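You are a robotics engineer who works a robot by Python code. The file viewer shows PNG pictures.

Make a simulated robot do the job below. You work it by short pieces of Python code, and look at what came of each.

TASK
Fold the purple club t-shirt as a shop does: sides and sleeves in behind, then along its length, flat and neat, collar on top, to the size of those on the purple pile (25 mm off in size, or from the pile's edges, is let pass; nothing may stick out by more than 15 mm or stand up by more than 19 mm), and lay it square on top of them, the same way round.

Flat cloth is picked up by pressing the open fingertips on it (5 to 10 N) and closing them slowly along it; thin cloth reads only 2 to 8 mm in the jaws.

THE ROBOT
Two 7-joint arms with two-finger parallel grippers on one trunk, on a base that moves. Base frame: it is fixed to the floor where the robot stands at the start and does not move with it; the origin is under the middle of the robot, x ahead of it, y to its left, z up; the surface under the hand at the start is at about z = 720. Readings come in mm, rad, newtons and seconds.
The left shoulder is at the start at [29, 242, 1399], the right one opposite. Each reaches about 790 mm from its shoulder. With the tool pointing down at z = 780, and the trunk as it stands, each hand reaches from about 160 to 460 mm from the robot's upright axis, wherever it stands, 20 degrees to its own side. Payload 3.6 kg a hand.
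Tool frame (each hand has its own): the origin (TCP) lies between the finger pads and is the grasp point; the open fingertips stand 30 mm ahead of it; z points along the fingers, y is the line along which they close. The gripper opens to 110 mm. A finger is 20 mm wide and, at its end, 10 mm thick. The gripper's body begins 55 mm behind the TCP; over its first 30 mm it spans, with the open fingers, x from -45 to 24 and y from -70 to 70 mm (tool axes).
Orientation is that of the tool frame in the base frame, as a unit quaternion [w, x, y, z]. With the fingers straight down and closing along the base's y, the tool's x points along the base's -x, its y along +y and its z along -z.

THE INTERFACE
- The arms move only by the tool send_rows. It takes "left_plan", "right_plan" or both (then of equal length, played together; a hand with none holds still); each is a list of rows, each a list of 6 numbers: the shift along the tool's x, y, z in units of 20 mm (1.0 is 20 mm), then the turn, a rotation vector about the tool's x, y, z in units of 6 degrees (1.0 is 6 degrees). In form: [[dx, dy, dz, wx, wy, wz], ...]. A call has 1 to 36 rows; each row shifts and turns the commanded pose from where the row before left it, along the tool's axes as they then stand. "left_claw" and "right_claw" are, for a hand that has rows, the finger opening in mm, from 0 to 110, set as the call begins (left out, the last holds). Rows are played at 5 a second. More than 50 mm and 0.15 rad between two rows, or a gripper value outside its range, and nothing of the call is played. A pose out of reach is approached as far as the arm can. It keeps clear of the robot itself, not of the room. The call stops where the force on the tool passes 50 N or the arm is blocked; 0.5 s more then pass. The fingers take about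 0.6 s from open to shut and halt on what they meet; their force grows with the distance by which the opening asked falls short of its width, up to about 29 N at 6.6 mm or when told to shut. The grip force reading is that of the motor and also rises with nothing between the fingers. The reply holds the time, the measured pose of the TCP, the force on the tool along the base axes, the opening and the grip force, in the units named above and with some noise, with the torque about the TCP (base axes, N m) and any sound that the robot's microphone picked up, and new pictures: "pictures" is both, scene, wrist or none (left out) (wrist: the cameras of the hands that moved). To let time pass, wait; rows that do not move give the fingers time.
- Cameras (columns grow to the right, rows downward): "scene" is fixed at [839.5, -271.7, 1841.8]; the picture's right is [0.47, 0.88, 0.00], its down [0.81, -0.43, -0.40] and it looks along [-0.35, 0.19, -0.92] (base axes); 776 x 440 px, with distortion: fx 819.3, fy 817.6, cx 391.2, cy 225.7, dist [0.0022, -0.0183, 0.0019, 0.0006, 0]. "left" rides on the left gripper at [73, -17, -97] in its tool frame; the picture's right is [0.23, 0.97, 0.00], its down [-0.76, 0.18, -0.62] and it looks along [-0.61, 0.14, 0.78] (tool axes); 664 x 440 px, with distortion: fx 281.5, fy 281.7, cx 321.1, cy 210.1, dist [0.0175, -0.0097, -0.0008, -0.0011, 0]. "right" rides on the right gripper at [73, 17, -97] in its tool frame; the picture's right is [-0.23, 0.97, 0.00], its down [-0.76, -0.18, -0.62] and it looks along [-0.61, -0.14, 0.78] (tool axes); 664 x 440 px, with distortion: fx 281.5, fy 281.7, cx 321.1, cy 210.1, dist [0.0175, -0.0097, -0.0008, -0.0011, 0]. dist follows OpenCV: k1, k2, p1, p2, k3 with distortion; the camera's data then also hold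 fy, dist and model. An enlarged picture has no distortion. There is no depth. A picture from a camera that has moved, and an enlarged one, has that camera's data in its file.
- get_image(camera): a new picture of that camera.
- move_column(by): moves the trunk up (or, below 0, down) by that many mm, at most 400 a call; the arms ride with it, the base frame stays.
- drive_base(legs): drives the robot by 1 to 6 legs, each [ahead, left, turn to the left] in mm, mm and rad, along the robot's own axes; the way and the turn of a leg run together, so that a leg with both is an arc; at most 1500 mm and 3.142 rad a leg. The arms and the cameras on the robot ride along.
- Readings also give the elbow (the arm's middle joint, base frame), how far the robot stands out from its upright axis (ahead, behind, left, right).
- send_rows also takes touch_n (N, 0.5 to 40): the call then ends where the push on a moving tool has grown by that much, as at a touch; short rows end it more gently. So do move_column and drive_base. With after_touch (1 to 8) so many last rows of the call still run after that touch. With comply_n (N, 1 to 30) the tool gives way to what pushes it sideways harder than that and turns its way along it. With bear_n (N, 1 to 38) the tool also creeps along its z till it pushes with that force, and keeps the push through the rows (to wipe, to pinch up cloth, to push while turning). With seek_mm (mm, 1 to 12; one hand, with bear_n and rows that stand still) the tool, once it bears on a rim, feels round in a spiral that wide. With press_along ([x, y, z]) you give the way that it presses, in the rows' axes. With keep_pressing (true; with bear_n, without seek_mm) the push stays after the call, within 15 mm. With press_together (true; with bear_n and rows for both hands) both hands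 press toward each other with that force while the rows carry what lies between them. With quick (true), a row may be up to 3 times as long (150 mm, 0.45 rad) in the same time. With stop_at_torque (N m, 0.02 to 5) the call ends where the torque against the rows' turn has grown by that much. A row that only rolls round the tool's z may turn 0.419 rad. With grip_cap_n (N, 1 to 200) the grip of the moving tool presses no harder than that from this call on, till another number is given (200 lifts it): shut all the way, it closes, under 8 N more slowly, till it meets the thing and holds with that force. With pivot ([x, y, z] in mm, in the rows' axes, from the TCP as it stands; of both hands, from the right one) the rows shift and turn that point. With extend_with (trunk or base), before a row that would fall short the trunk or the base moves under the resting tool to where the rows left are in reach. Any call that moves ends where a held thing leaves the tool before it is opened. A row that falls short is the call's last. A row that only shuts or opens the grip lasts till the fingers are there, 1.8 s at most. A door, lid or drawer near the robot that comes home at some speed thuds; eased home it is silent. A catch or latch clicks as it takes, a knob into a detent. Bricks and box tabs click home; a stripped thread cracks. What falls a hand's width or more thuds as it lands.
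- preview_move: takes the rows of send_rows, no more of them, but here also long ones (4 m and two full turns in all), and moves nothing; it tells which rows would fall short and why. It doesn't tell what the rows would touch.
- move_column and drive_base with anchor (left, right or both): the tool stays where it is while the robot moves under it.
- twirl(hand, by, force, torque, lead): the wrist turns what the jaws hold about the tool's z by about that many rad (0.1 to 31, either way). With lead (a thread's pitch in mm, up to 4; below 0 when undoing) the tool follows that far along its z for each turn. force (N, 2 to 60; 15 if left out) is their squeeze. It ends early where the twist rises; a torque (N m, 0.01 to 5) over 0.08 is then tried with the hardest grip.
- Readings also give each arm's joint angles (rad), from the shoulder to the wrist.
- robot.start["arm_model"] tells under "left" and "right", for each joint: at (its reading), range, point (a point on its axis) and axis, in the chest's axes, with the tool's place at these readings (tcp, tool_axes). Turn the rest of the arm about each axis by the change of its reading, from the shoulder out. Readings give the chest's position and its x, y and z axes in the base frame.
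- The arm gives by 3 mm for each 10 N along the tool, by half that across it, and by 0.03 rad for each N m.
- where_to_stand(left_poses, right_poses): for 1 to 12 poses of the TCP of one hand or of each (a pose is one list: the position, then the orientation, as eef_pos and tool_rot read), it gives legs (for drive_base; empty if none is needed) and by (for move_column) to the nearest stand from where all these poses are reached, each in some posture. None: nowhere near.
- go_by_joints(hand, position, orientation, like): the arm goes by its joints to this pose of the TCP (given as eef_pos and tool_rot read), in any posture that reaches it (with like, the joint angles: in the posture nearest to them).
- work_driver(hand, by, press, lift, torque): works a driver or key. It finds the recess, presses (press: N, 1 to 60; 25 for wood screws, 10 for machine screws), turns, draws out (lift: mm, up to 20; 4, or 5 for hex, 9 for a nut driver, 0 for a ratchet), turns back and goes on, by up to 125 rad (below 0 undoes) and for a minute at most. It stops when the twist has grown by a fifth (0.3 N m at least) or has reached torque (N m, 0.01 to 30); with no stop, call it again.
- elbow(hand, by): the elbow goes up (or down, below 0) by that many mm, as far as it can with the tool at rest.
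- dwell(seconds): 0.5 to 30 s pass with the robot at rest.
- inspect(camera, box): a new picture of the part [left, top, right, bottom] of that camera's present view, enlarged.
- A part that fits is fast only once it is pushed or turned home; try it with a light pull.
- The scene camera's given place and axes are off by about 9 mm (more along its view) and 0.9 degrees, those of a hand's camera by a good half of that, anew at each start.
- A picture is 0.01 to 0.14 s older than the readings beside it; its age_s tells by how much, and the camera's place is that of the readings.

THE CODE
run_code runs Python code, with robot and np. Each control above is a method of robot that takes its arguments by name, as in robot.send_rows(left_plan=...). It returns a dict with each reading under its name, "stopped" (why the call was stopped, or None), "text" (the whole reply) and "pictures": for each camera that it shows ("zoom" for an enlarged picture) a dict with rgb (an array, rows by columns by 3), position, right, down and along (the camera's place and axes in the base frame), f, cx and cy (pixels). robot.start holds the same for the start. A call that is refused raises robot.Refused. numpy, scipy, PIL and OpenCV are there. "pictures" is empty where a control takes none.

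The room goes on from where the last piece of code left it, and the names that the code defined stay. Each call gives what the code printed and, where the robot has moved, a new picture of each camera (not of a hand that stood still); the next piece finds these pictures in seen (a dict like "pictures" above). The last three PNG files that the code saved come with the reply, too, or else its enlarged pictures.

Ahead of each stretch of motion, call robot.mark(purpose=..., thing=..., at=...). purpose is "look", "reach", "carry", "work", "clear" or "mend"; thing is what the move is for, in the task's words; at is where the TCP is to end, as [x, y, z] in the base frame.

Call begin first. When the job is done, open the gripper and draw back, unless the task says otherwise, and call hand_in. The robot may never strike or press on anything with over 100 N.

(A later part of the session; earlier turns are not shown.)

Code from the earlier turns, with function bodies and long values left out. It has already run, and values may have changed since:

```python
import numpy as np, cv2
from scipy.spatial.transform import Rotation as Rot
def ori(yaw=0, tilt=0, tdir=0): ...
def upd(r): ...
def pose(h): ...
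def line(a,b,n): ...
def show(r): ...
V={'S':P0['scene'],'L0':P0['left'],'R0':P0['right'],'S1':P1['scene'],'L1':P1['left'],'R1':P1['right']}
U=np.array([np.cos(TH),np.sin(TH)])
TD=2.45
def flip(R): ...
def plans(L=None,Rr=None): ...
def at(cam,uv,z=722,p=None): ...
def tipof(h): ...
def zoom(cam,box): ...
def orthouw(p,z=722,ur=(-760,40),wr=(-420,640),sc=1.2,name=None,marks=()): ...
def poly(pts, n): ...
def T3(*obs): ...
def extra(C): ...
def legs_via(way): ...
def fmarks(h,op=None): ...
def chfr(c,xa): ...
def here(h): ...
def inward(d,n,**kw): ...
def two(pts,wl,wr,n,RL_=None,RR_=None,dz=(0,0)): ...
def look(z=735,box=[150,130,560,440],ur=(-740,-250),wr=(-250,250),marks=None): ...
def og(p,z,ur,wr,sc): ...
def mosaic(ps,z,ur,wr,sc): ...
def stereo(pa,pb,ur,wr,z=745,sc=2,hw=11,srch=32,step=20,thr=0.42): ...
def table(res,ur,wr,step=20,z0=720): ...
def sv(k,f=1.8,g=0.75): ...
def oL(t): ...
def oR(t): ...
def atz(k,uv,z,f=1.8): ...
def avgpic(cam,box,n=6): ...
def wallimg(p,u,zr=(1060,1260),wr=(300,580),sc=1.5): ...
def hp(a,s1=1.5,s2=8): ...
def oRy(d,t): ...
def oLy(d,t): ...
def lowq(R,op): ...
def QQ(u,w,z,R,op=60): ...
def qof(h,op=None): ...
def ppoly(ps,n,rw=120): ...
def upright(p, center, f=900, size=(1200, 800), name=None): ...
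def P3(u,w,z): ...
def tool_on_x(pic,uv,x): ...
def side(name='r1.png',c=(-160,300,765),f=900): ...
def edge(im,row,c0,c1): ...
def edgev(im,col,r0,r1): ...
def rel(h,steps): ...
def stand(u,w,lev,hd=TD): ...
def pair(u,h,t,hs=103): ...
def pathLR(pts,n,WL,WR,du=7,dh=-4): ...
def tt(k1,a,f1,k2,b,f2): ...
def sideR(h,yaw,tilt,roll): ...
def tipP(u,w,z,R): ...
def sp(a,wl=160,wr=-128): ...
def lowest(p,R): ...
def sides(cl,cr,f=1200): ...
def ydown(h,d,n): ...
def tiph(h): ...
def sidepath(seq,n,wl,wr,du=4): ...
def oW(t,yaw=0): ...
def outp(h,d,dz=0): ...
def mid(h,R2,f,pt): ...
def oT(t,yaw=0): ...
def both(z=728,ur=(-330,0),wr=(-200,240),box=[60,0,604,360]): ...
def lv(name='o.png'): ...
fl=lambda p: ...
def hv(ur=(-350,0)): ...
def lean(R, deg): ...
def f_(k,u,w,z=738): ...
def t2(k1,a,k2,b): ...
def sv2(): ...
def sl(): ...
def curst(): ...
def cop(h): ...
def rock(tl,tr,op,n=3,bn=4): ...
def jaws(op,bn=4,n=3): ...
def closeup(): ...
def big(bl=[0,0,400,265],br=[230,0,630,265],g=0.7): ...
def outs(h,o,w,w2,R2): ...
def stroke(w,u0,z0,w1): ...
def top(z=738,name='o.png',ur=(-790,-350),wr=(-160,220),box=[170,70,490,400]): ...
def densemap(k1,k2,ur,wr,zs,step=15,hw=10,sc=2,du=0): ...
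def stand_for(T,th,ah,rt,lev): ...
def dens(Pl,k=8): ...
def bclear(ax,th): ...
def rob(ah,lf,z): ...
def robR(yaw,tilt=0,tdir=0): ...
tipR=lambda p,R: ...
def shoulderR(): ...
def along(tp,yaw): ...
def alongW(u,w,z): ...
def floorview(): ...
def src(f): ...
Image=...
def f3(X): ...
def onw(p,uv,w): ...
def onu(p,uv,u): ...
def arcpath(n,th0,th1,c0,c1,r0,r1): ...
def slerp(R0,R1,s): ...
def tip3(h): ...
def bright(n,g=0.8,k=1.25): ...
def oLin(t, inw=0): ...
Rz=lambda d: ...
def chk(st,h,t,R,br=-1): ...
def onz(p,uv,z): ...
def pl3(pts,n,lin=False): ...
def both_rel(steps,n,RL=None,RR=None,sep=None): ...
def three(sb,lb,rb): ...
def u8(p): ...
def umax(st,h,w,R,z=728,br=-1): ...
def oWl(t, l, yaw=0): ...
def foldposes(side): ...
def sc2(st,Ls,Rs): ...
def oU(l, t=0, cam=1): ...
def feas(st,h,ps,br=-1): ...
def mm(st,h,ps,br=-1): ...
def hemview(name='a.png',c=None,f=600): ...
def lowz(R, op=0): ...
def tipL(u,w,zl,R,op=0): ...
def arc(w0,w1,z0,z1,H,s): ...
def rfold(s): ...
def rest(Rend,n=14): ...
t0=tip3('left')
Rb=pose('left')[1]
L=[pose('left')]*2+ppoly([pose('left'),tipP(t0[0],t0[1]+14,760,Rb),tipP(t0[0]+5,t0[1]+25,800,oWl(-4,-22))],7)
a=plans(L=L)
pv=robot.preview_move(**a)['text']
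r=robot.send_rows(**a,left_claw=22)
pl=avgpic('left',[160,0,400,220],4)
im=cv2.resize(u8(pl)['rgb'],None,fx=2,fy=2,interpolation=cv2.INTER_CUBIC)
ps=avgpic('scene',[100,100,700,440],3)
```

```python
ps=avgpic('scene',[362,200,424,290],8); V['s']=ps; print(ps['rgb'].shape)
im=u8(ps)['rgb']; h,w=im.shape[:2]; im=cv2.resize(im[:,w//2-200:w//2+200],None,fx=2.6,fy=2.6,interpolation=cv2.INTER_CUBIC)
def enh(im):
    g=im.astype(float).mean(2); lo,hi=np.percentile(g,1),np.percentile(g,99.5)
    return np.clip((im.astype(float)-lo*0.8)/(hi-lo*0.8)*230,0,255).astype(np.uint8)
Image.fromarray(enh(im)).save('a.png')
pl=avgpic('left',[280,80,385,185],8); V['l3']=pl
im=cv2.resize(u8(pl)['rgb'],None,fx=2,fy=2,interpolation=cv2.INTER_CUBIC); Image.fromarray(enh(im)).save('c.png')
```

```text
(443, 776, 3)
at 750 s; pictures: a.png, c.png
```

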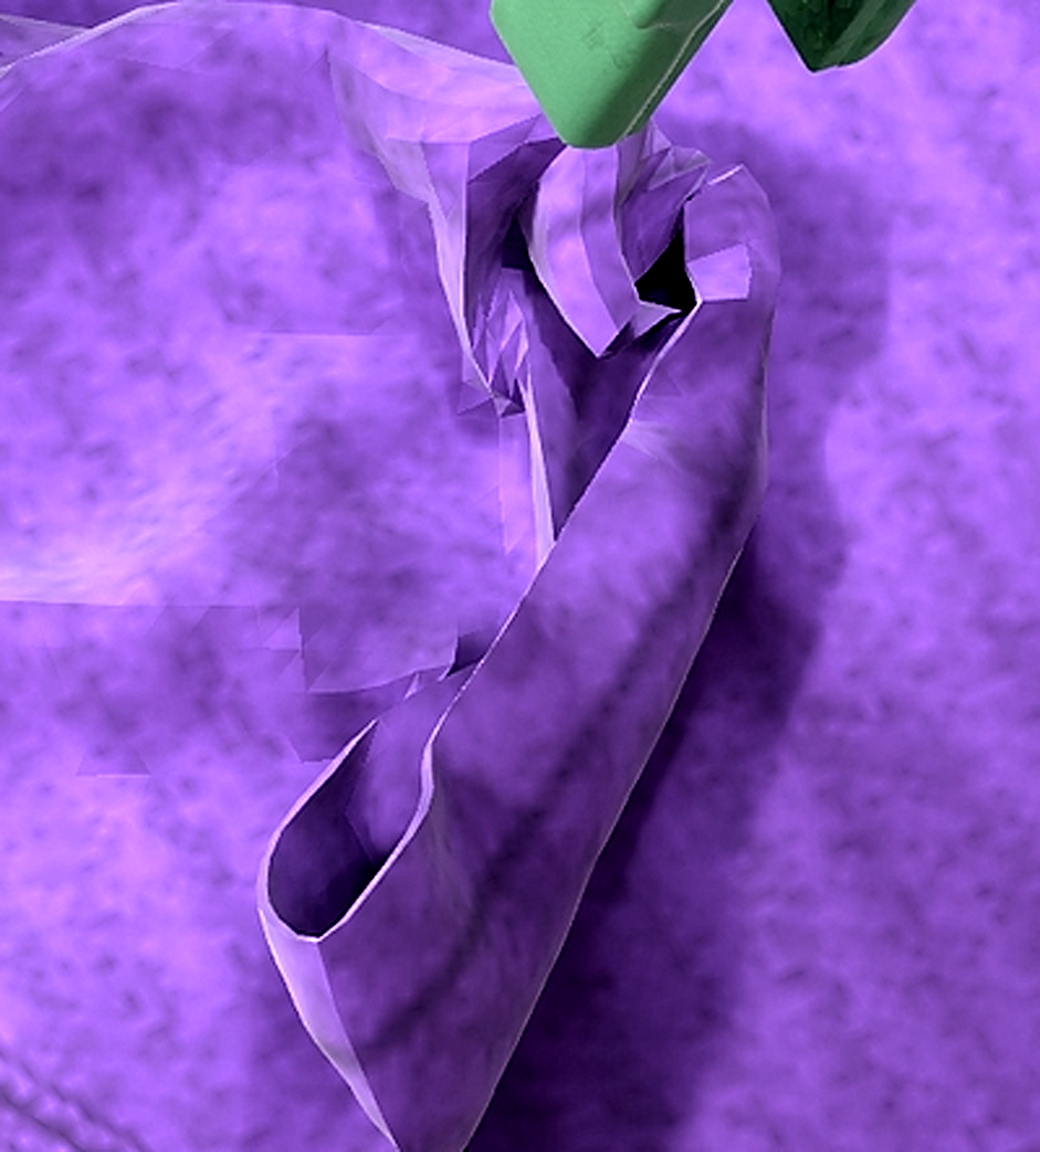

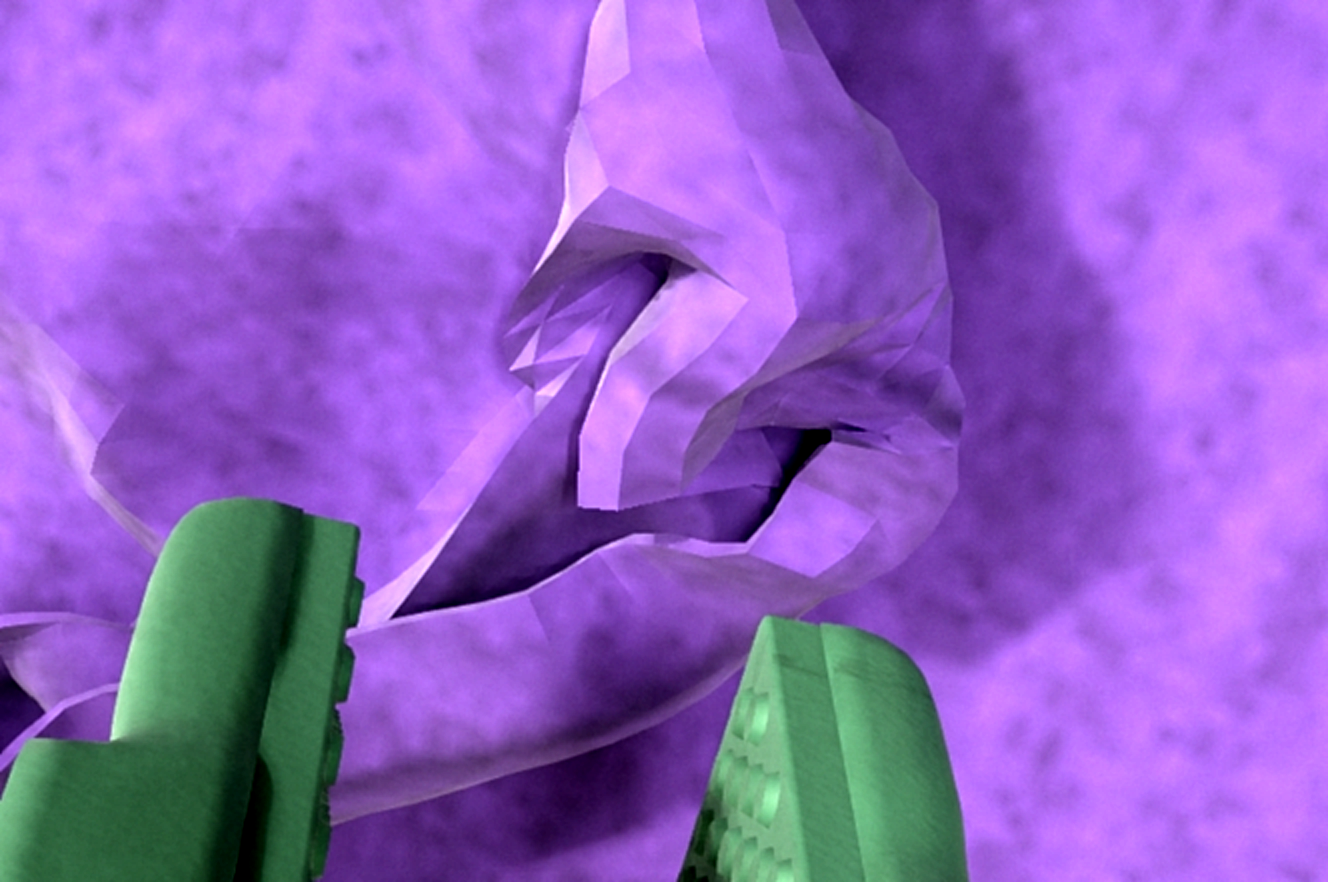

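```python
def sp(x,y): return (x/2.6+188,y/2.6)
for nm,a_,b_ in [('tongue',sp(600,355),(590,508)),('snag',sp(500,400),(525,380)),('Bfold',sp(700,300),(745,542)),('Bout',sp(740,168),(960,400))]:
    print(nm,tt('s',a_,1,'l3',b_,2))
for uv,z in [(sp(440,680),740),(sp(315,940),752),(sp(262,880),750),(sp(540,570),750)]:
    print(f3(onz(V['s'],np.array(uv),z)))
print(tip3('left'))
```

```text
tongue ([-515.9, 133.4, 740.8], [[4.7, 0.2], [-5.5, -6.7]])
snag ([-520.7, 122.5, 730.7], [[3.9, 0.4], [-4.4, -5.7]])
Bfold ([-517.0, 146.7, 739.4], [[3.1, -0.1], [-3.8, -4.4]])
Bout ([-531.6, 159.6, 734.0], [[0.4, -0.1], [-0.6, -0.6]])
[-491.   97.  740.]
[-467.   67.  752.]
[-477.   66.  750.]
[-494.  111.  750.]
[-523.24593928  149.02336792  799.09070559]
at 750 s; pictures: none, as the robot has not moved
```

```python
def oUy(l,t=0,cam=1,yaw=0):
    R=ori(TD+yaw+(90 if cam==1 else -90),t,TD)
    return Rot.from_rotvec(np.r_[U[:2],0]*np.radians(l)).as_matrix()@R
print(oUy(0,0,1).round(2),oR(0).round(2))
RLa=oUy(-15,0,-1,28); RRa=oUy(35,0,1,0)
pLh=tipP(-469,73,775,RLa); pLg=tipP(-469,73,744,RLa)
pRh=tipL(-588,42,765,RRa); pRg=tipL(-588,42,722,RRa)
n=14
L=line(pose('left'),pLh,n)+line(pLh,pLg,4)+line(pLg,tipP(-415,95,785,RLa),4); Rt=line(pose('right'),pRh,n)+line(pRh,pRg,4)+[pRg]*4
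a=plans(L=L,Rr=Rt); print(robot.preview_move(**a)['text'])
print(np.linalg.norm(np.array(a['left_plan'])[:,3:],axis=1).max(),np.linalg.norm(np.array(a['right_plan'])[:,3:],axis=1).max(),lowest(*pRg),lowest(*pLg))
```

```text
[[ 0.04 -1.    0.  ]
 [-1.   -0.04  0.  ]
 [ 0.    0.   -1.  ]] [[ 0.04 -1.    0.  ]
 [-1.   -0.04  0.  ]
 [ 0.    0.   -1.  ]]
right hand would fall short: row 5, 6, 7, 8, 9 (row 5: joint 4 at its end (1 is at the shoulder); short by 5.0 mm and 0.017 rad; the last pose is in reach with the trunk moved by 50.0 mm; with extend_with the robot looks for a place from which the rows are in reach)
0.9255547802106724 1.340708214268268 [[-658.0, -26.0, 784.0], [-518.0, -26.0, 784.0]] [[-418.0, 147.0, 812.0], [-386.0, 88.0, 828.0]]
at 750 s; pictures: scene
```

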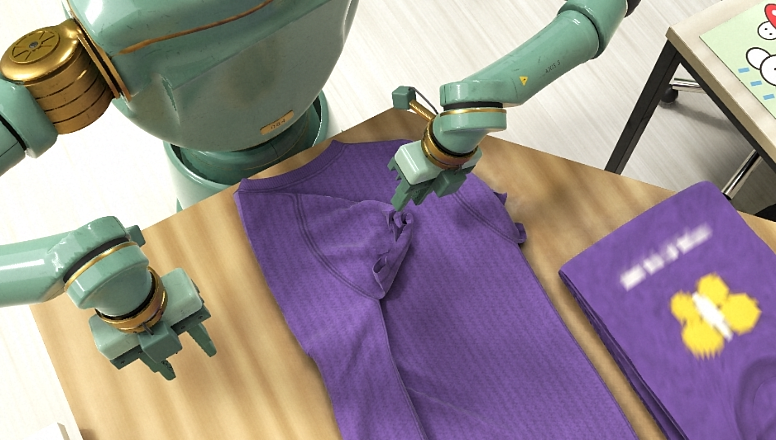

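```python
n=16
L0=line(pose('left'),pLh,n); R0_=ppoly([pose('right'),tipP(-470,-90,820,slerp(pose('right')[1],RRa,0.6)),pRh],n)
L=L0+line(pLh,pLg,4)+line(pLg,tipP(-415,95,785,RLa),4); Rt=R0_+line(pRh,pRg,4)+[pRg]*4
pv=robot.preview_move(**plans(L=L,Rr=Rt))['text']; print(pv)
if pv.startswith('every'):
    robot.mark(purpose="mend",thing="snagged right sleeve of the purple t-shirt",at=[float(x) for x in pLg[0]])
    r=robot.send_rows(**plans(L=L0,Rr=R0_),left_claw=36,right_claw=0); upd(r); show(r)
    pl=avgpic('left',[160,20,480,280],3); V['l3']=pl; Image.fromarray(enh(cv2.resize(u8(pl)['rgb'],None,fx=1.6,fy=1.6,interpolation=cv2.INTER_CUBIC))).save('a.png')
    pr=avgpic('right',[160,20,480,280],3); V['r3']=pr; Image.fromarray(enh(cv2.resize(u8(pr)['rgb'],None,fx=1.6,fy=1.6,interpolation=cv2.INTER_CUBIC))).save('b.png')
```

```text
right hand would fall short: row 11, 12, 13, 15 (row 11: joint 4 at its end (1 is at the shoulder); short by 18.0 mm and 0.052 rad; the last pose is in reach with the trunk moved by 50.0 mm; with extend_with the robot looks for a place from which the rows are in reach)
at 750 s; pictures: scene
```

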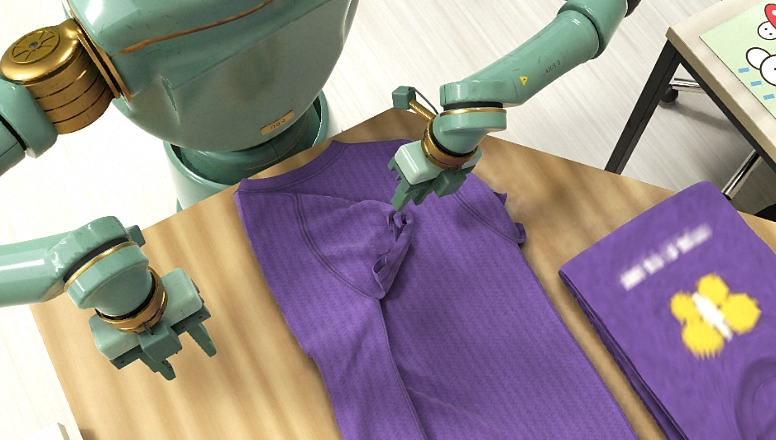

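```python
for l,t,uu in [(28,-8,-582),(25,0,-582),(30,-12,-585)]:
    RRa=oUy(l,t,1,0); pRh=tipL(uu,42,756,RRa); pRg=tipL(uu,42,722,RRa)
    R0_=ppoly([pose('right'),tipP(-470,-70,805,slerp(pose('right')[1],RRa,0.6)),pRh],n)
    L=L0+line(pLh,pLg,4)+line(pLg,tipP(-415,95,785,RLa),4); Rt=R0_+line(pRh,pRg,4)+[pRg]*4
    pv=robot.preview_move(**plans(L=L,Rr=Rt))['text']; print(l,t,pv[:200])
```

```text
28 -8 every row is in reach
25 0 right hand would fall short: row 14 (row 14: joint 4 at its end (1 is at the shoulder); short by 23.0 mm and 0.087 rad; another posture of the arm reaches the last pose; with extend_with the robot loo
30 -12 every row is in reach
at 750 s; pictures: scene
```

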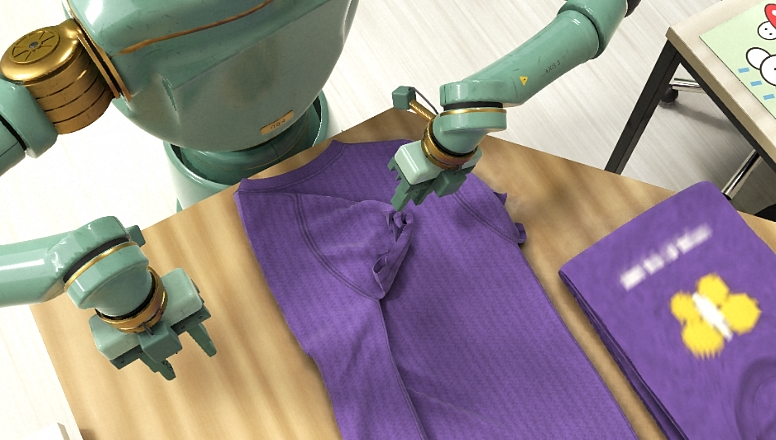

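```python
from scipy.spatial import cKDTree
def body(p,R,h,op=40):
    g=lambda xs,ys,zs: np.array(np.meshgrid(xs,ys,zs)).reshape(3,-1).T
    pts=[g(np.linspace(-45,24,8),np.linspace(-70,70,15),np.linspace(-55,-110,7)),
         g(np.linspace(-45,45,7),np.linspace(-45,45,7),np.linspace(-110,-190,7)),
         g([-10,0,10],[-op/2-14,-op/2,op/2,op/2+14],np.linspace(-55,30,10)),
         g(np.linspace(55,95,4),(-17 if h=='left' else 17)+np.linspace(-22,22,4),np.linspace(-85,-130,4))]
    return p+np.vstack(pts)@R.T
def hgap(pl,pr,ol=40,orr=0): return cKDTree(body(*pl,'left',ol)).query(body(*pr,'right',orr))[0].min()
RRa=oUy(30,-10,1,0); pRh=tipL(-585,40,756,RRa); pRg=tipL(-585,40,722,RRa)
for l,y in [(-15,28),(-30,20),(-35,15),(-30,10)]:
    RLa=oUy(l,0,-1,y); pLh=tipP(-469,73,775,RLa); pLg=tipP(-469,73,744,RLa)
    print(l,y,hgap(pLh,pRh).round(0),hgap(pLg,pRg).round(0),hgap(pLg,pRh).round(0),hgap(pLh,pRg).round(0))
```

```text
-15 28 6.0 5.0 3.0 15.0
-30 20 30.0 32.0 17.0 24.0
-35 15 41.0 43.0 30.0 28.0
-30 10 35.0 37.0 27.0 29.0
at 750 s; pictures: none, as the robot has not moved
```

```python
RLa=oUy(-35,0,-1,12); pLh=tipP(-469,73,775,RLa); pLg=tipP(-469,73,744,RLa)
L0=line(pose('left'),pLh,n); R0_=ppoly([pose('right'),tipP(-470,-70,805,slerp(pose('right')[1],RRa,0.6)),pRh],n)
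print(min(hgap(a_,b_) for a_,b_ in zip(L0,R0_)))
L=L0+line(pLh,pLg,4)+line(pLg,tipP(-415,95,785,RLa),4); Rt=R0_+line(pRh,pRg,4)+[pRg]*4
pv=robot.preview_move(**plans(L=L,Rr=Rt))['text']; print(pv)
if pv.startswith('every'):
    robot.mark(purpose="mend",thing="snagged right sleeve of the purple t-shirt",at=[float(x) for x in pLg[0]])
    r=robot.send_rows(**plans(L=L0,Rr=R0_),left_claw=36,right_claw=0); upd(r); show(r)
    pl=avgpic('left',[160,20,480,280],3); V['l3']=pl; Image.fromarray(enh(cv2.resize(u8(pl)['rgb'],None,fx=1.6,fy=1.6,interpolation=cv2.INTER_CUBIC))).save('a.png')
    pr=avgpic('right',[160,20,480,280],3); V['r3']=pr; Image.fromarray(enh(cv2.resize(u8(pr)['rgb'],None,fx=1.6,fy=1.6,interpolation=cv2.INTER_CUBIC))).save('b.png')
```

```text
42.197530418640376
every row is in reach
t 753.3 stopped: None
left [ 461.1 -101.3  799.9] z [ 0.02 -0.57 -0.82] y [ 0.97  0.21 -0.12] F [-0.4, 0.6, -0.1] open 36.2 grip 0.0 elbow [321.0, 248.9, 871.0] q [1.295, 0.476, -1.098, 1.988, 1.822, -1.599, 0.323]
right [ 352.4 -170.7  788.5] z [-0.19  0.49 -0.85] y [-0.98 -0.12  0.15] F [0.3, 0.6, -0.5] open 0.0 grip 22.1 elbow [426.0, -549.9, 958.9] q [1.627, 0.796, -1.6, 2.442, 1.7, -1.21, 0.45]
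base [-3.3, -166.8, 0.154] chest [114.0, -148.3, 1030.0] [0.9361, 0.1424, -0.3216] travel [-144.0, 619.0] out [530.0, 300.0, 430.0, 500.0]
["left joints allow a turn about the tool's z of: [3.491, -2.793]", "right joints allow a turn about the tool's z of: [2.618, -3.491]"]
at 753 s; pictures: scene, right, left, a.png, b.png
```

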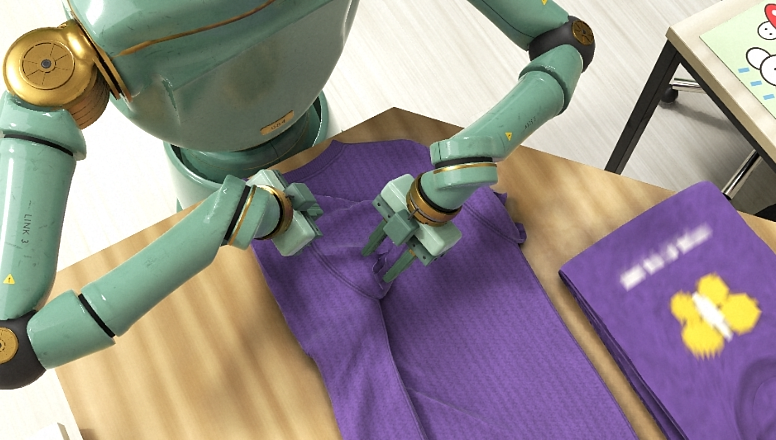

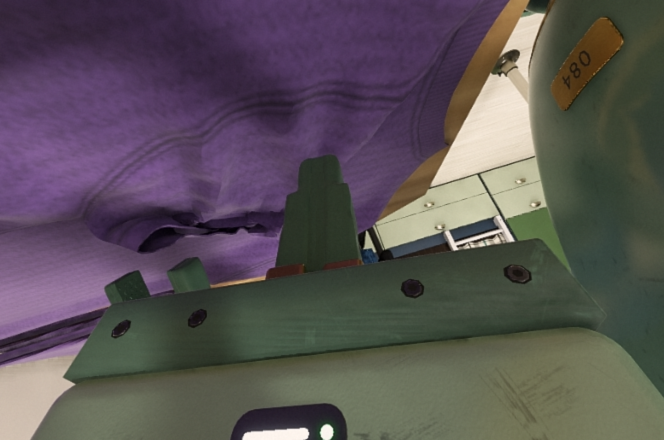

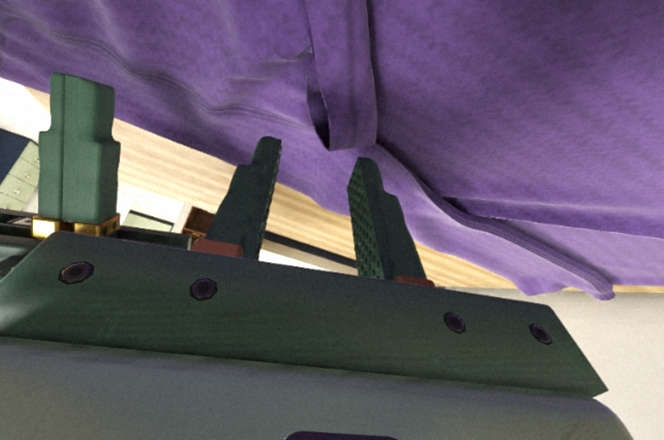

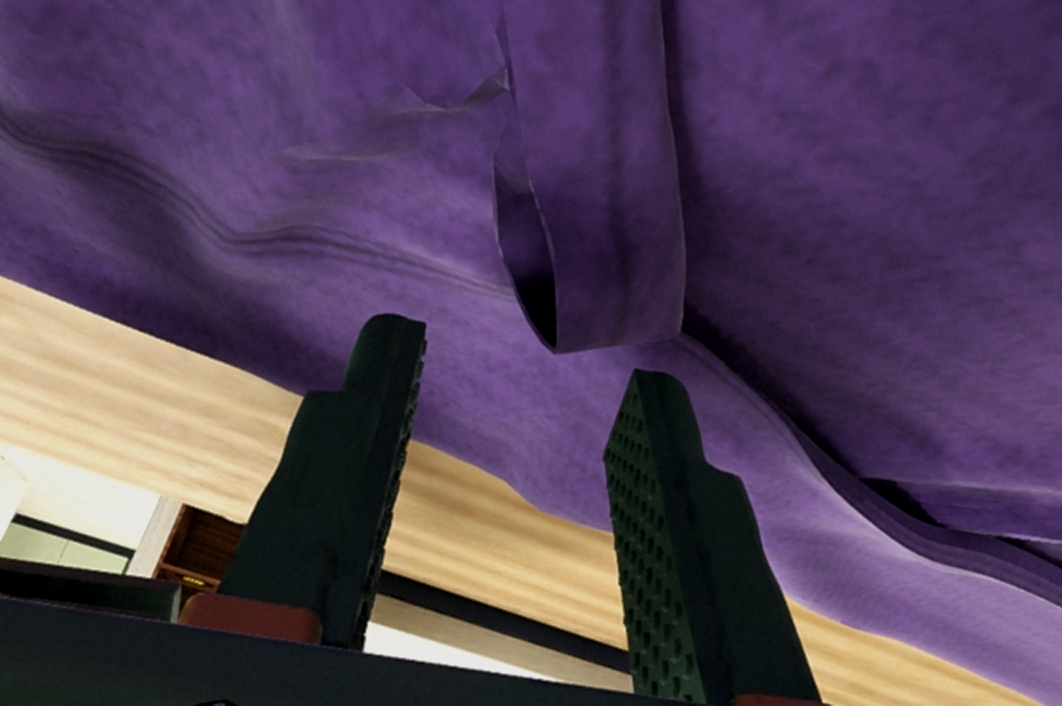

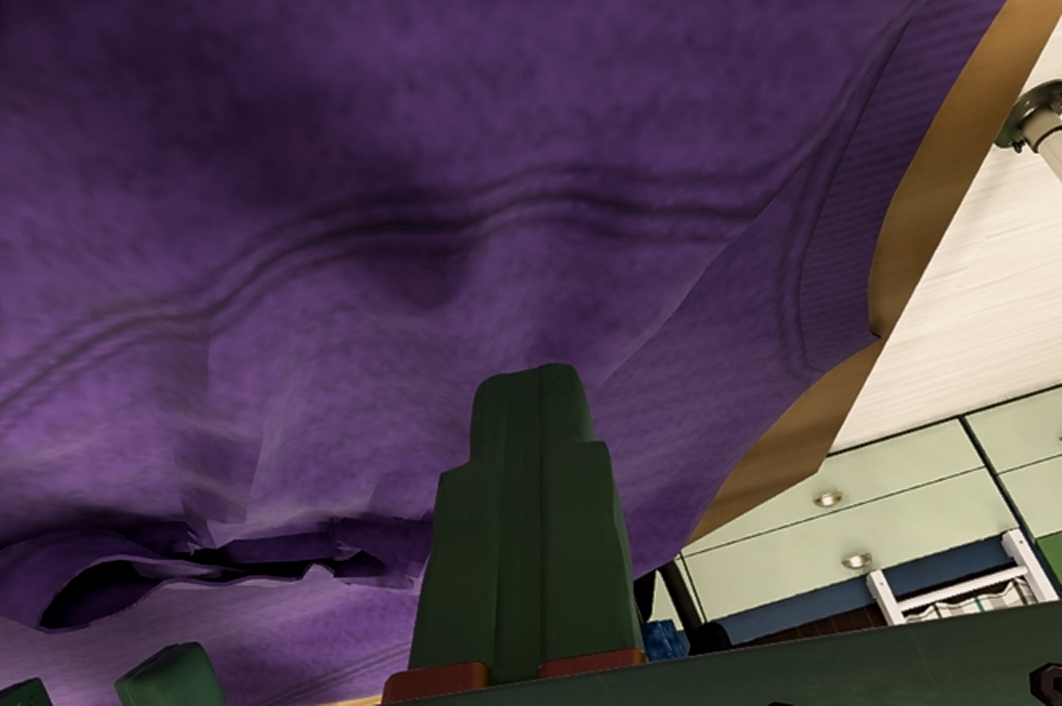

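```python
p,R=pose('left')
for a_,b_ in [((556,351),(42,627)),((507,70),(200,548))]:
    X,e=tt('l3',a_,1.6,'r3',b_,1.6); print(X,e,(R.T@(P3(*X)-p)).round(1))
X,e=tt('l3',(556,351),1.6,'s',sp(315,940),1); print(X,e,(R.T@(P3(*X)-p)).round(1))
X,e=tt('l3',(507,70),1.6,'s',sp(440,680),1); print(X,e,(R.T@(P3(*X)-p)).round(1))
X,e=tt('l3',(684,330),1.6,'s',sp(440,1200),1); print(X,e,(R.T@(P3(*X)-p)).round(1))
```

```text
[-462.5, 68.6, 761.7] [[-0.3, -0.6], [-0.5, 0.4]] [ 3.1  7.6 43.4]
[-488.9, 98.7, 737.7] [[4.6, 6.3], [3.9, -1.8]] [ 46.2 -10.4  45.8]
[-462.9, 66.3, 761.0] [[-3.7, 0.1], [3.2, 2.5]] [ 1.8  6.9 45.3]
[-491.5, 97.7, 736.2] [[-4.5, 0.0], [2.9, 2.5]] [ 46.7 -12.9  47.6]
[-435.9, 66.0, 743.3] [[-2.1, 0.1], [2.0, 1.1]] [ 5.9 35.4 59.9]
at 753 s; pictures: none, as the robot has not moved
```

```python
pLg=tipP(-463,70,746,RLa); pRg=tipL(-582,42,731,RRa)
r=robot.send_rows(**plans(L=line(pose('left'),pLg,5),Rr=line(pose('right'),pRg,5)),left_claw=44); upd(r)
r=robot.send_rows(left_plan=[[0]*6]*5,left_claw=0,grip_cap_n=200); upd(r); print(r['left_opening'])
r=robot.send_rows(right_plan=rel('right',[(0,0,-2)]*8),touch_n=10); upd(r); show(r); print(tip3('right'))
def lr(lb=[160,20,480,280],rb=[60,100,380,300]):
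    pl=avgpic('left',lb,2); V['l3']=pl; Image.fromarray(cv2.resize(u8(pl)['rgb'],None,fx=1.6,fy=1.6,interpolation=cv2.INTER_CUBIC)).save('a.png'); bright('a.png',0.7,1.3)
    pr=avgpic('right',rb,2); V['r3']=pr; Image.fromarray(cv2.resize(u8(pr)['rgb'],None,fx=1.6,fy=1.6,interpolation=cv2.INTER_CUBIC)).save('b.png'); bright('b.png',0.7,1.3)
lr()
```

```text
2.7
t 762.6 stopped: stopped in row 7 (right hand): the force on the tool changed by as much as was asked; the commanded pose now lies on the row's line, as far along as the tool got
left [ 467.  -103.7  770.5] z [ 0.02 -0.57 -0.82] y [ 0.97  0.21 -0.12] F [-0.3, 0.6, -0.2] open 2.7 grip 6.2 elbow [313.9, 243.0, 855.0] q [1.236, 0.459, -1.108, 1.934, 1.758, -1.562, 0.248]
right [ 357.1 -168.1  756.1] z [-0.2   0.49 -0.85] y [-0.98 -0.13  0.15] F [-0.3, 0.6, 3.4] open 0.0 grip 22.8 elbow [421.9, -548.1, 938.0] q [1.541, 0.784, -1.63, 2.379, 1.616, -1.176, 0.379]
base [-3.3, -166.8, 0.154] chest [113.8, -148.3, 1030.0] [0.9362, 0.1424, -0.3214] travel [-144.0, 619.0] out [540.0, 300.0, 430.0, 500.0]
["right joints allow a turn about the tool's z of: [2.618, -3.316]", "stopped in row 7 (right hand): the force on the tool changed by as much as was asked; the commanded pose now lies on the row's line, as far along as the tool got"]
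[-581.19956102   42.23841921  730.53340657]
at 763 s; pictures: scene, right, left, a.png, b.png
```

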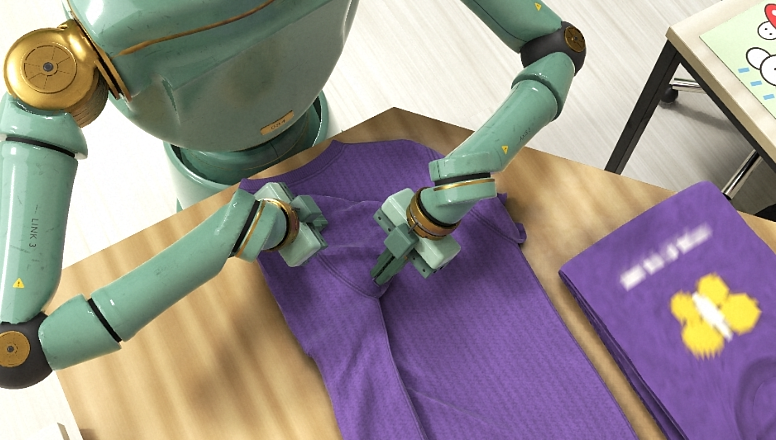

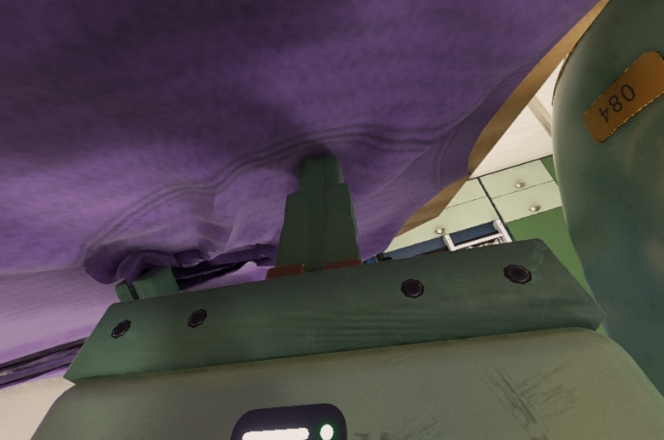

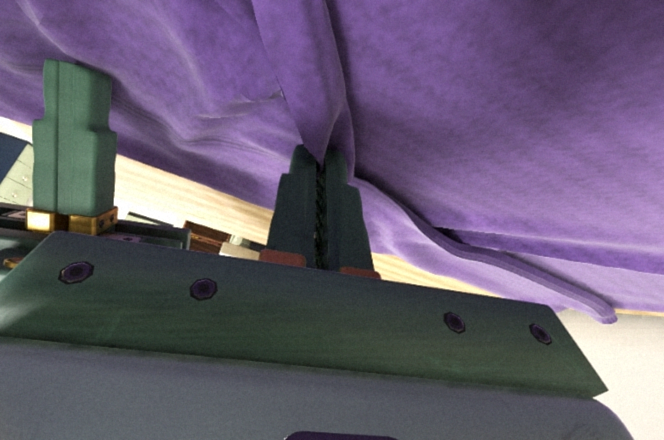

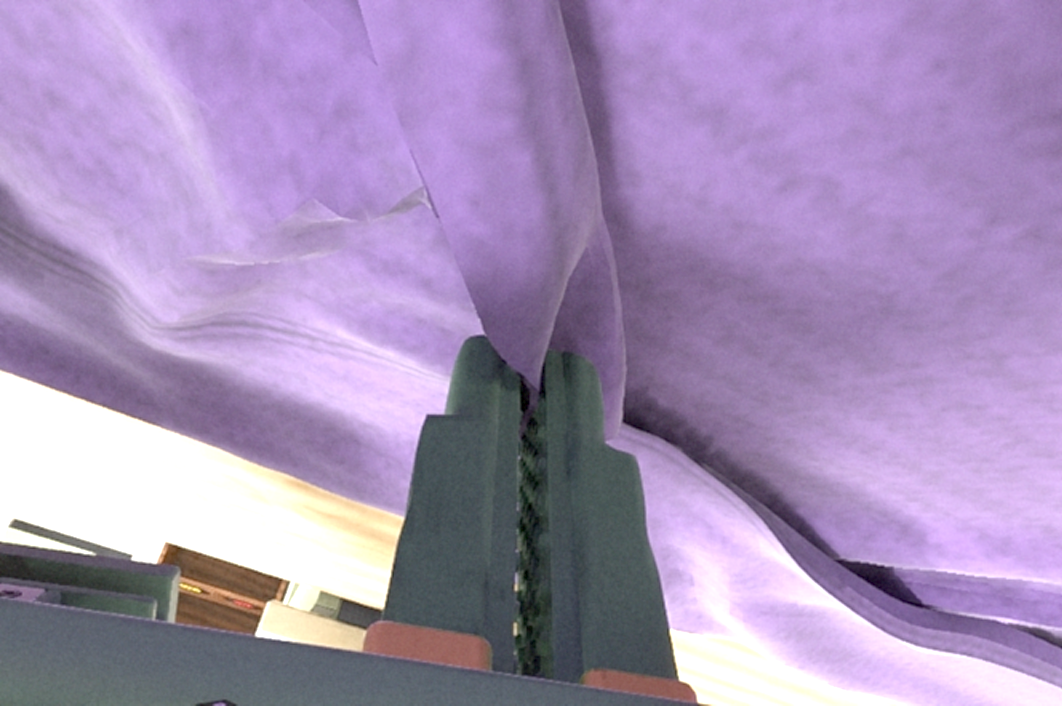

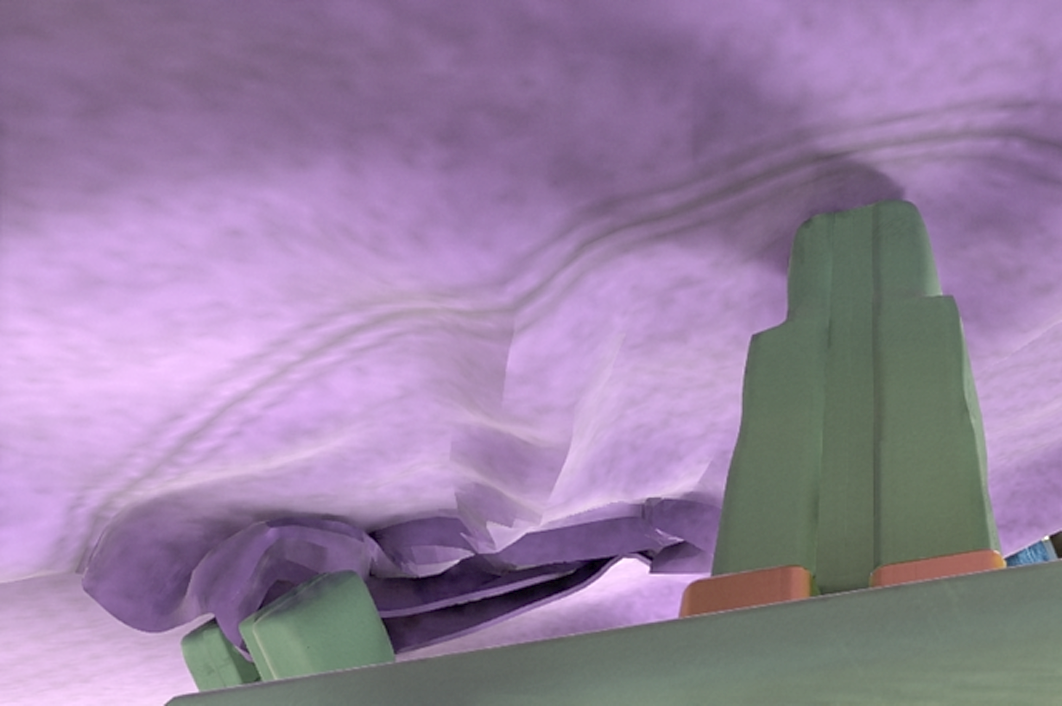

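```python
Rr_=pose('right')[1]
r=robot.send_rows(right_plan=[[0]*6]*5,bear_n=10,keep_pressing=True,press_along=[float(x) for x in Rr_.T@np.array([0,0,-1.])]); upd(r); print(r['right_wrist_force'])
r=robot.send_rows(left_plan=[[0]*6]*2,left_claw=0); upd(r); print(r['left_grip_force'],r['left_opening'])
robot.mark(purpose="mend",thing="snagged right sleeve of the purple t-shirt",at=[float(x) for x in pose('left')[0]+np.array([45,15,25])])
r=robot.send_rows(left_plan=rel('left',[(4.2,1.4,2.4)]*10),touch_n=5); upd(r); show(r); print(tip3('left'))
lr()
```

```text
[0.8, 0.1, 9.7]
5.6 2.7
t 766.8 stopped: None
left [509.1 -87.7 795.2] z [ 0.02 -0.57 -0.82] y [ 0.97  0.21 -0.12] F [-0.7, 0.3, -0.5] open 2.7 grip 6.5 elbow [331.0, 240.0, 876.8] q [1.326, 0.44, -1.073, 1.789, 1.883, -1.606, 0.162]
right [ 356.7 -168.3  755.3] z [-0.19  0.49 -0.85] y [-0.98 -0.13  0.15] F [0.7, 0.1, 9.8] open 0.0 grip 22.6 elbow [421.0, -547.8, 937.2] q [1.538, 0.785, -1.63, 2.381, 1.607, -1.175, 0.38]
base [-3.3, -166.8, 0.154] chest [113.6, -148.4, 1030.1] [0.9363, 0.1425, -0.3211] travel [-144.0, 619.0] out [580.0, 300.0, 420.0, 500.0]
["left joints allow a turn about the tool's z of: [3.316, -2.967]"]
[-420.69929517   84.05593652  770.63340968]
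at 767 s; pictures: scene, left, a.png, b.png
```

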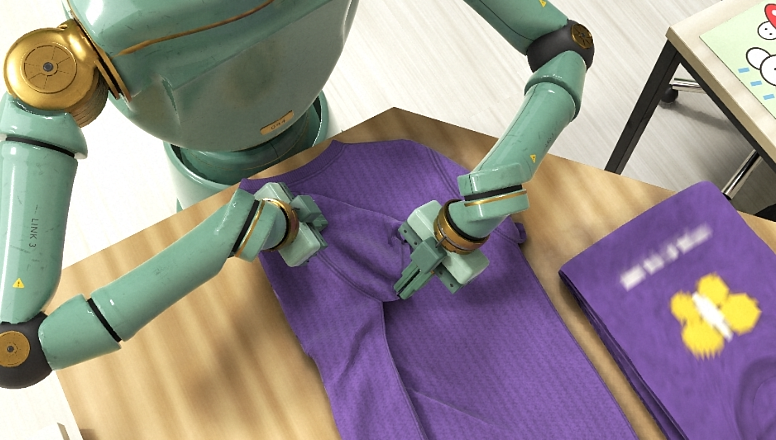

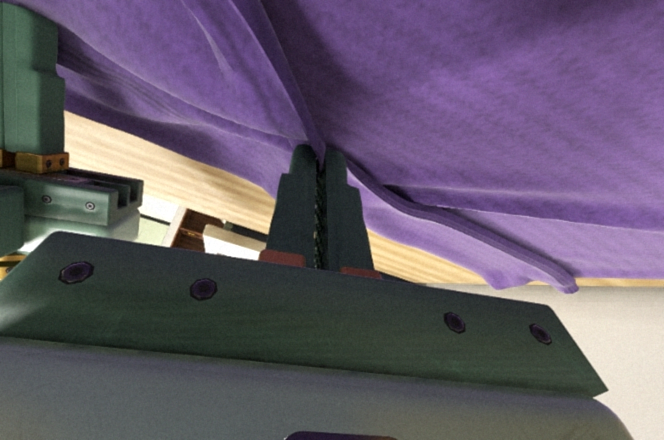

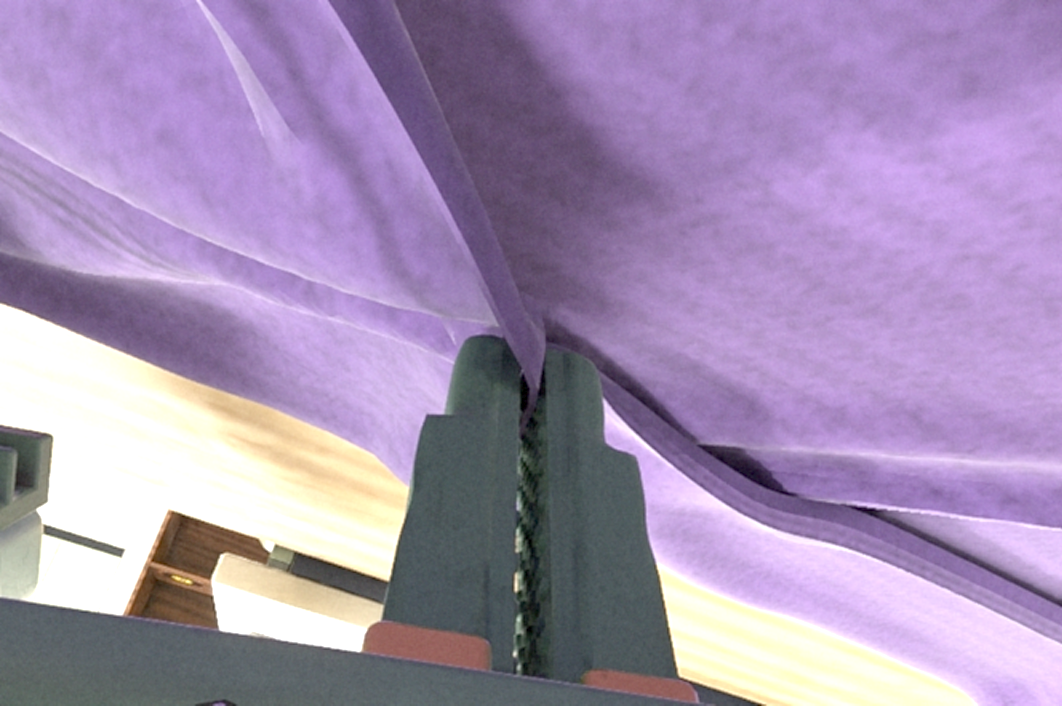

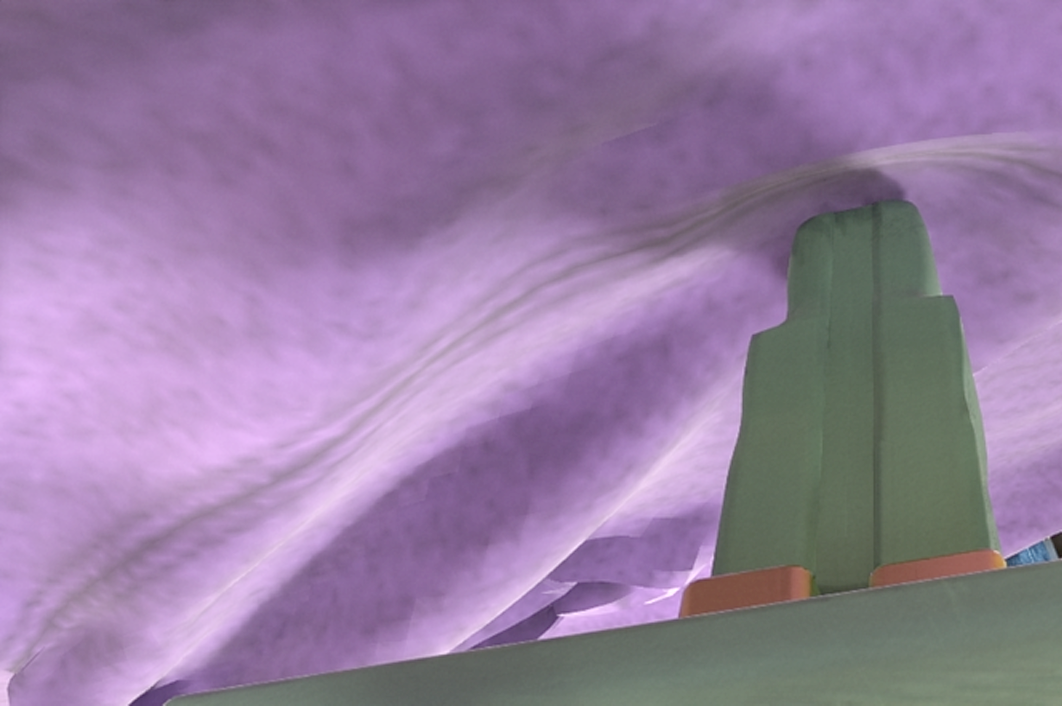

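```python
ps=avgpic('scene',[340,190,450,320],4); V['s']=ps; im=cv2.resize(u8(ps)['rgb'],None,fx=2,fy=2,interpolation=cv2.INTER_CUBIC); Image.fromarray(im).save('a.png'); bright('a.png',0.7,1.3)
pl=avgpic('left',[60,0,400,200],3); V['l3']=pl; Image.fromarray(cv2.resize(u8(pl)['rgb'],None,fx=1.6,fy=1.6,interpolation=cv2.INTER_CUBIC)).save('b.png'); bright('b.png',0.7,1.3)
```

```text
at 767 s; pictures: a.png, b.png
```

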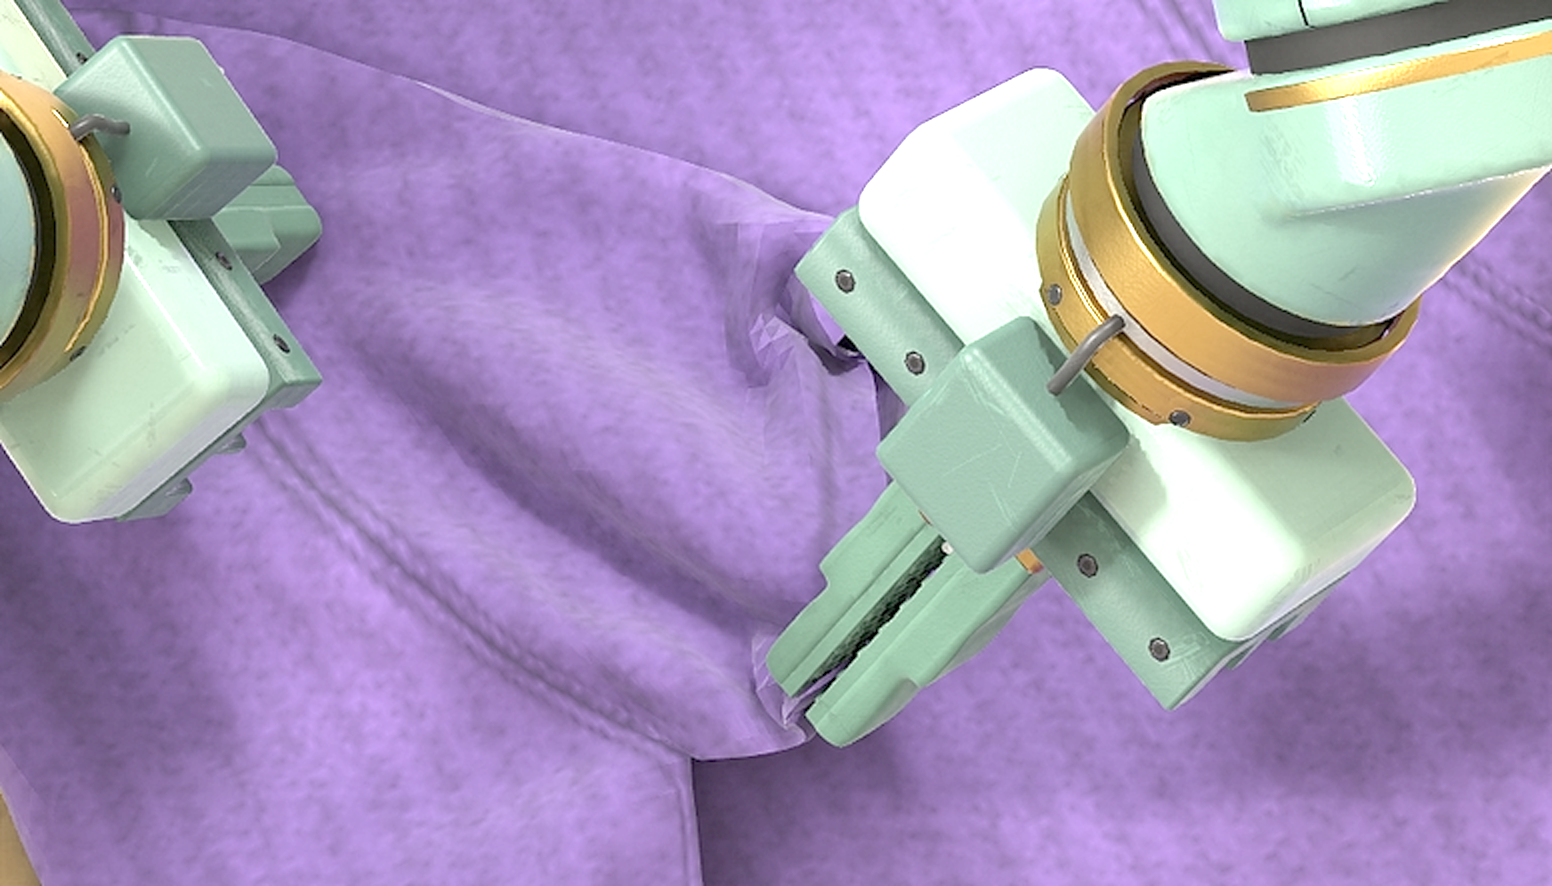

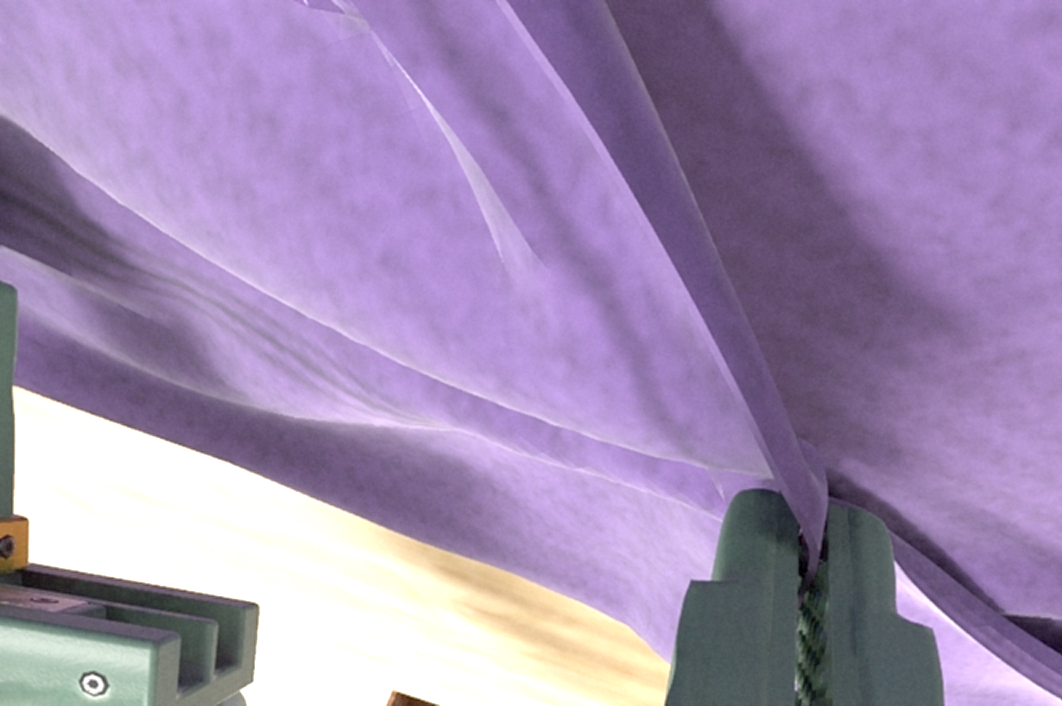

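```python
t0=tip3('left')
r=robot.send_rows(**plans(L=line(pose('left'),tipP(t0[0]-2,t0[1]+4,748,RLa),3))); upd(r)
RLb=oUy(-25,0,-1,0)
L=[pose('left')]*2+ppoly([pose('left'),tipP(t0[0]+6,t0[1]+22,775,RLa),tipP(-470,150,800,RLb),tipP(-505,160,795,RLb)],9)
a=plans(L=L); pv=robot.preview_move(**a)['text']; print(pv)
robot.mark(purpose="mend",thing="snagged right sleeve of the purple t-shirt",at=[float(x) for x in L[-1][0]])
r=robot.send_rows(**a,left_claw=30); upd(r); show(r)
ps=avgpic('scene',[350,190,440,310],4); V['s']=ps; im=cv2.resize(u8(ps)['rgb'],None,fx=2,fy=2,interpolation=cv2.INTER_CUBIC); Image.fromarray(im).save('a.png'); bright('a.png',0.7,1.3)
pl=avgpic('left',[180,60,460,260],3); V['l3']=pl; Image.fromarray(cv2.resize(u8(pl)['rgb'],None,fx=2,fy=2,interpolation=cv2.INTER_CUBIC)).save('b.png'); bright('b.png',0.7,1.3)
pr=avgpic('right',[150,190,330,290],3); V['r3']=pr; Image.fromarray(cv2.resize(u8(pr)['rgb'],None,fx=2,fy=2,interpolation=cv2.INTER_CUBIC)).save('c.png'); bright('c.png',0.7,1.3)
```

```text
every row is in reach
t 770.8 stopped: None
left [421.5 -20.3 822.6] z [ 0.02 -0.42 -0.91] y [1.   0.05 0.  ] F [-0.1, 0.5, -0.4] open 29.8 grip 0.1 elbow [294.1, 308.9, 912.9] q [1.393, 0.707, -1.105, 2.199, 2.004, -1.765, 0.25]
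right [ 356.7 -168.3  755.3] z [-0.19  0.49 -0.85] y [-0.98 -0.13  0.15] F [0.7, -0.1, 9.7] open 0.0 grip 23.1 elbow [420.8, -547.9, 938.1] q [1.536, 0.785, -1.63, 2.379, 1.606, -1.175, 0.379]
base [-3.3, -166.8, 0.154] chest [113.4, -148.2, 1030.8] [0.9365, 0.1425, -0.3203] travel [-144.0, 619.0] out [500.0, 300.0, 500.0, 500.0]
["left joints allow a turn about the tool's z of: [3.84, -2.967]"]
at 771 s; pictures: scene, left, a.png, b.png, c.png
```

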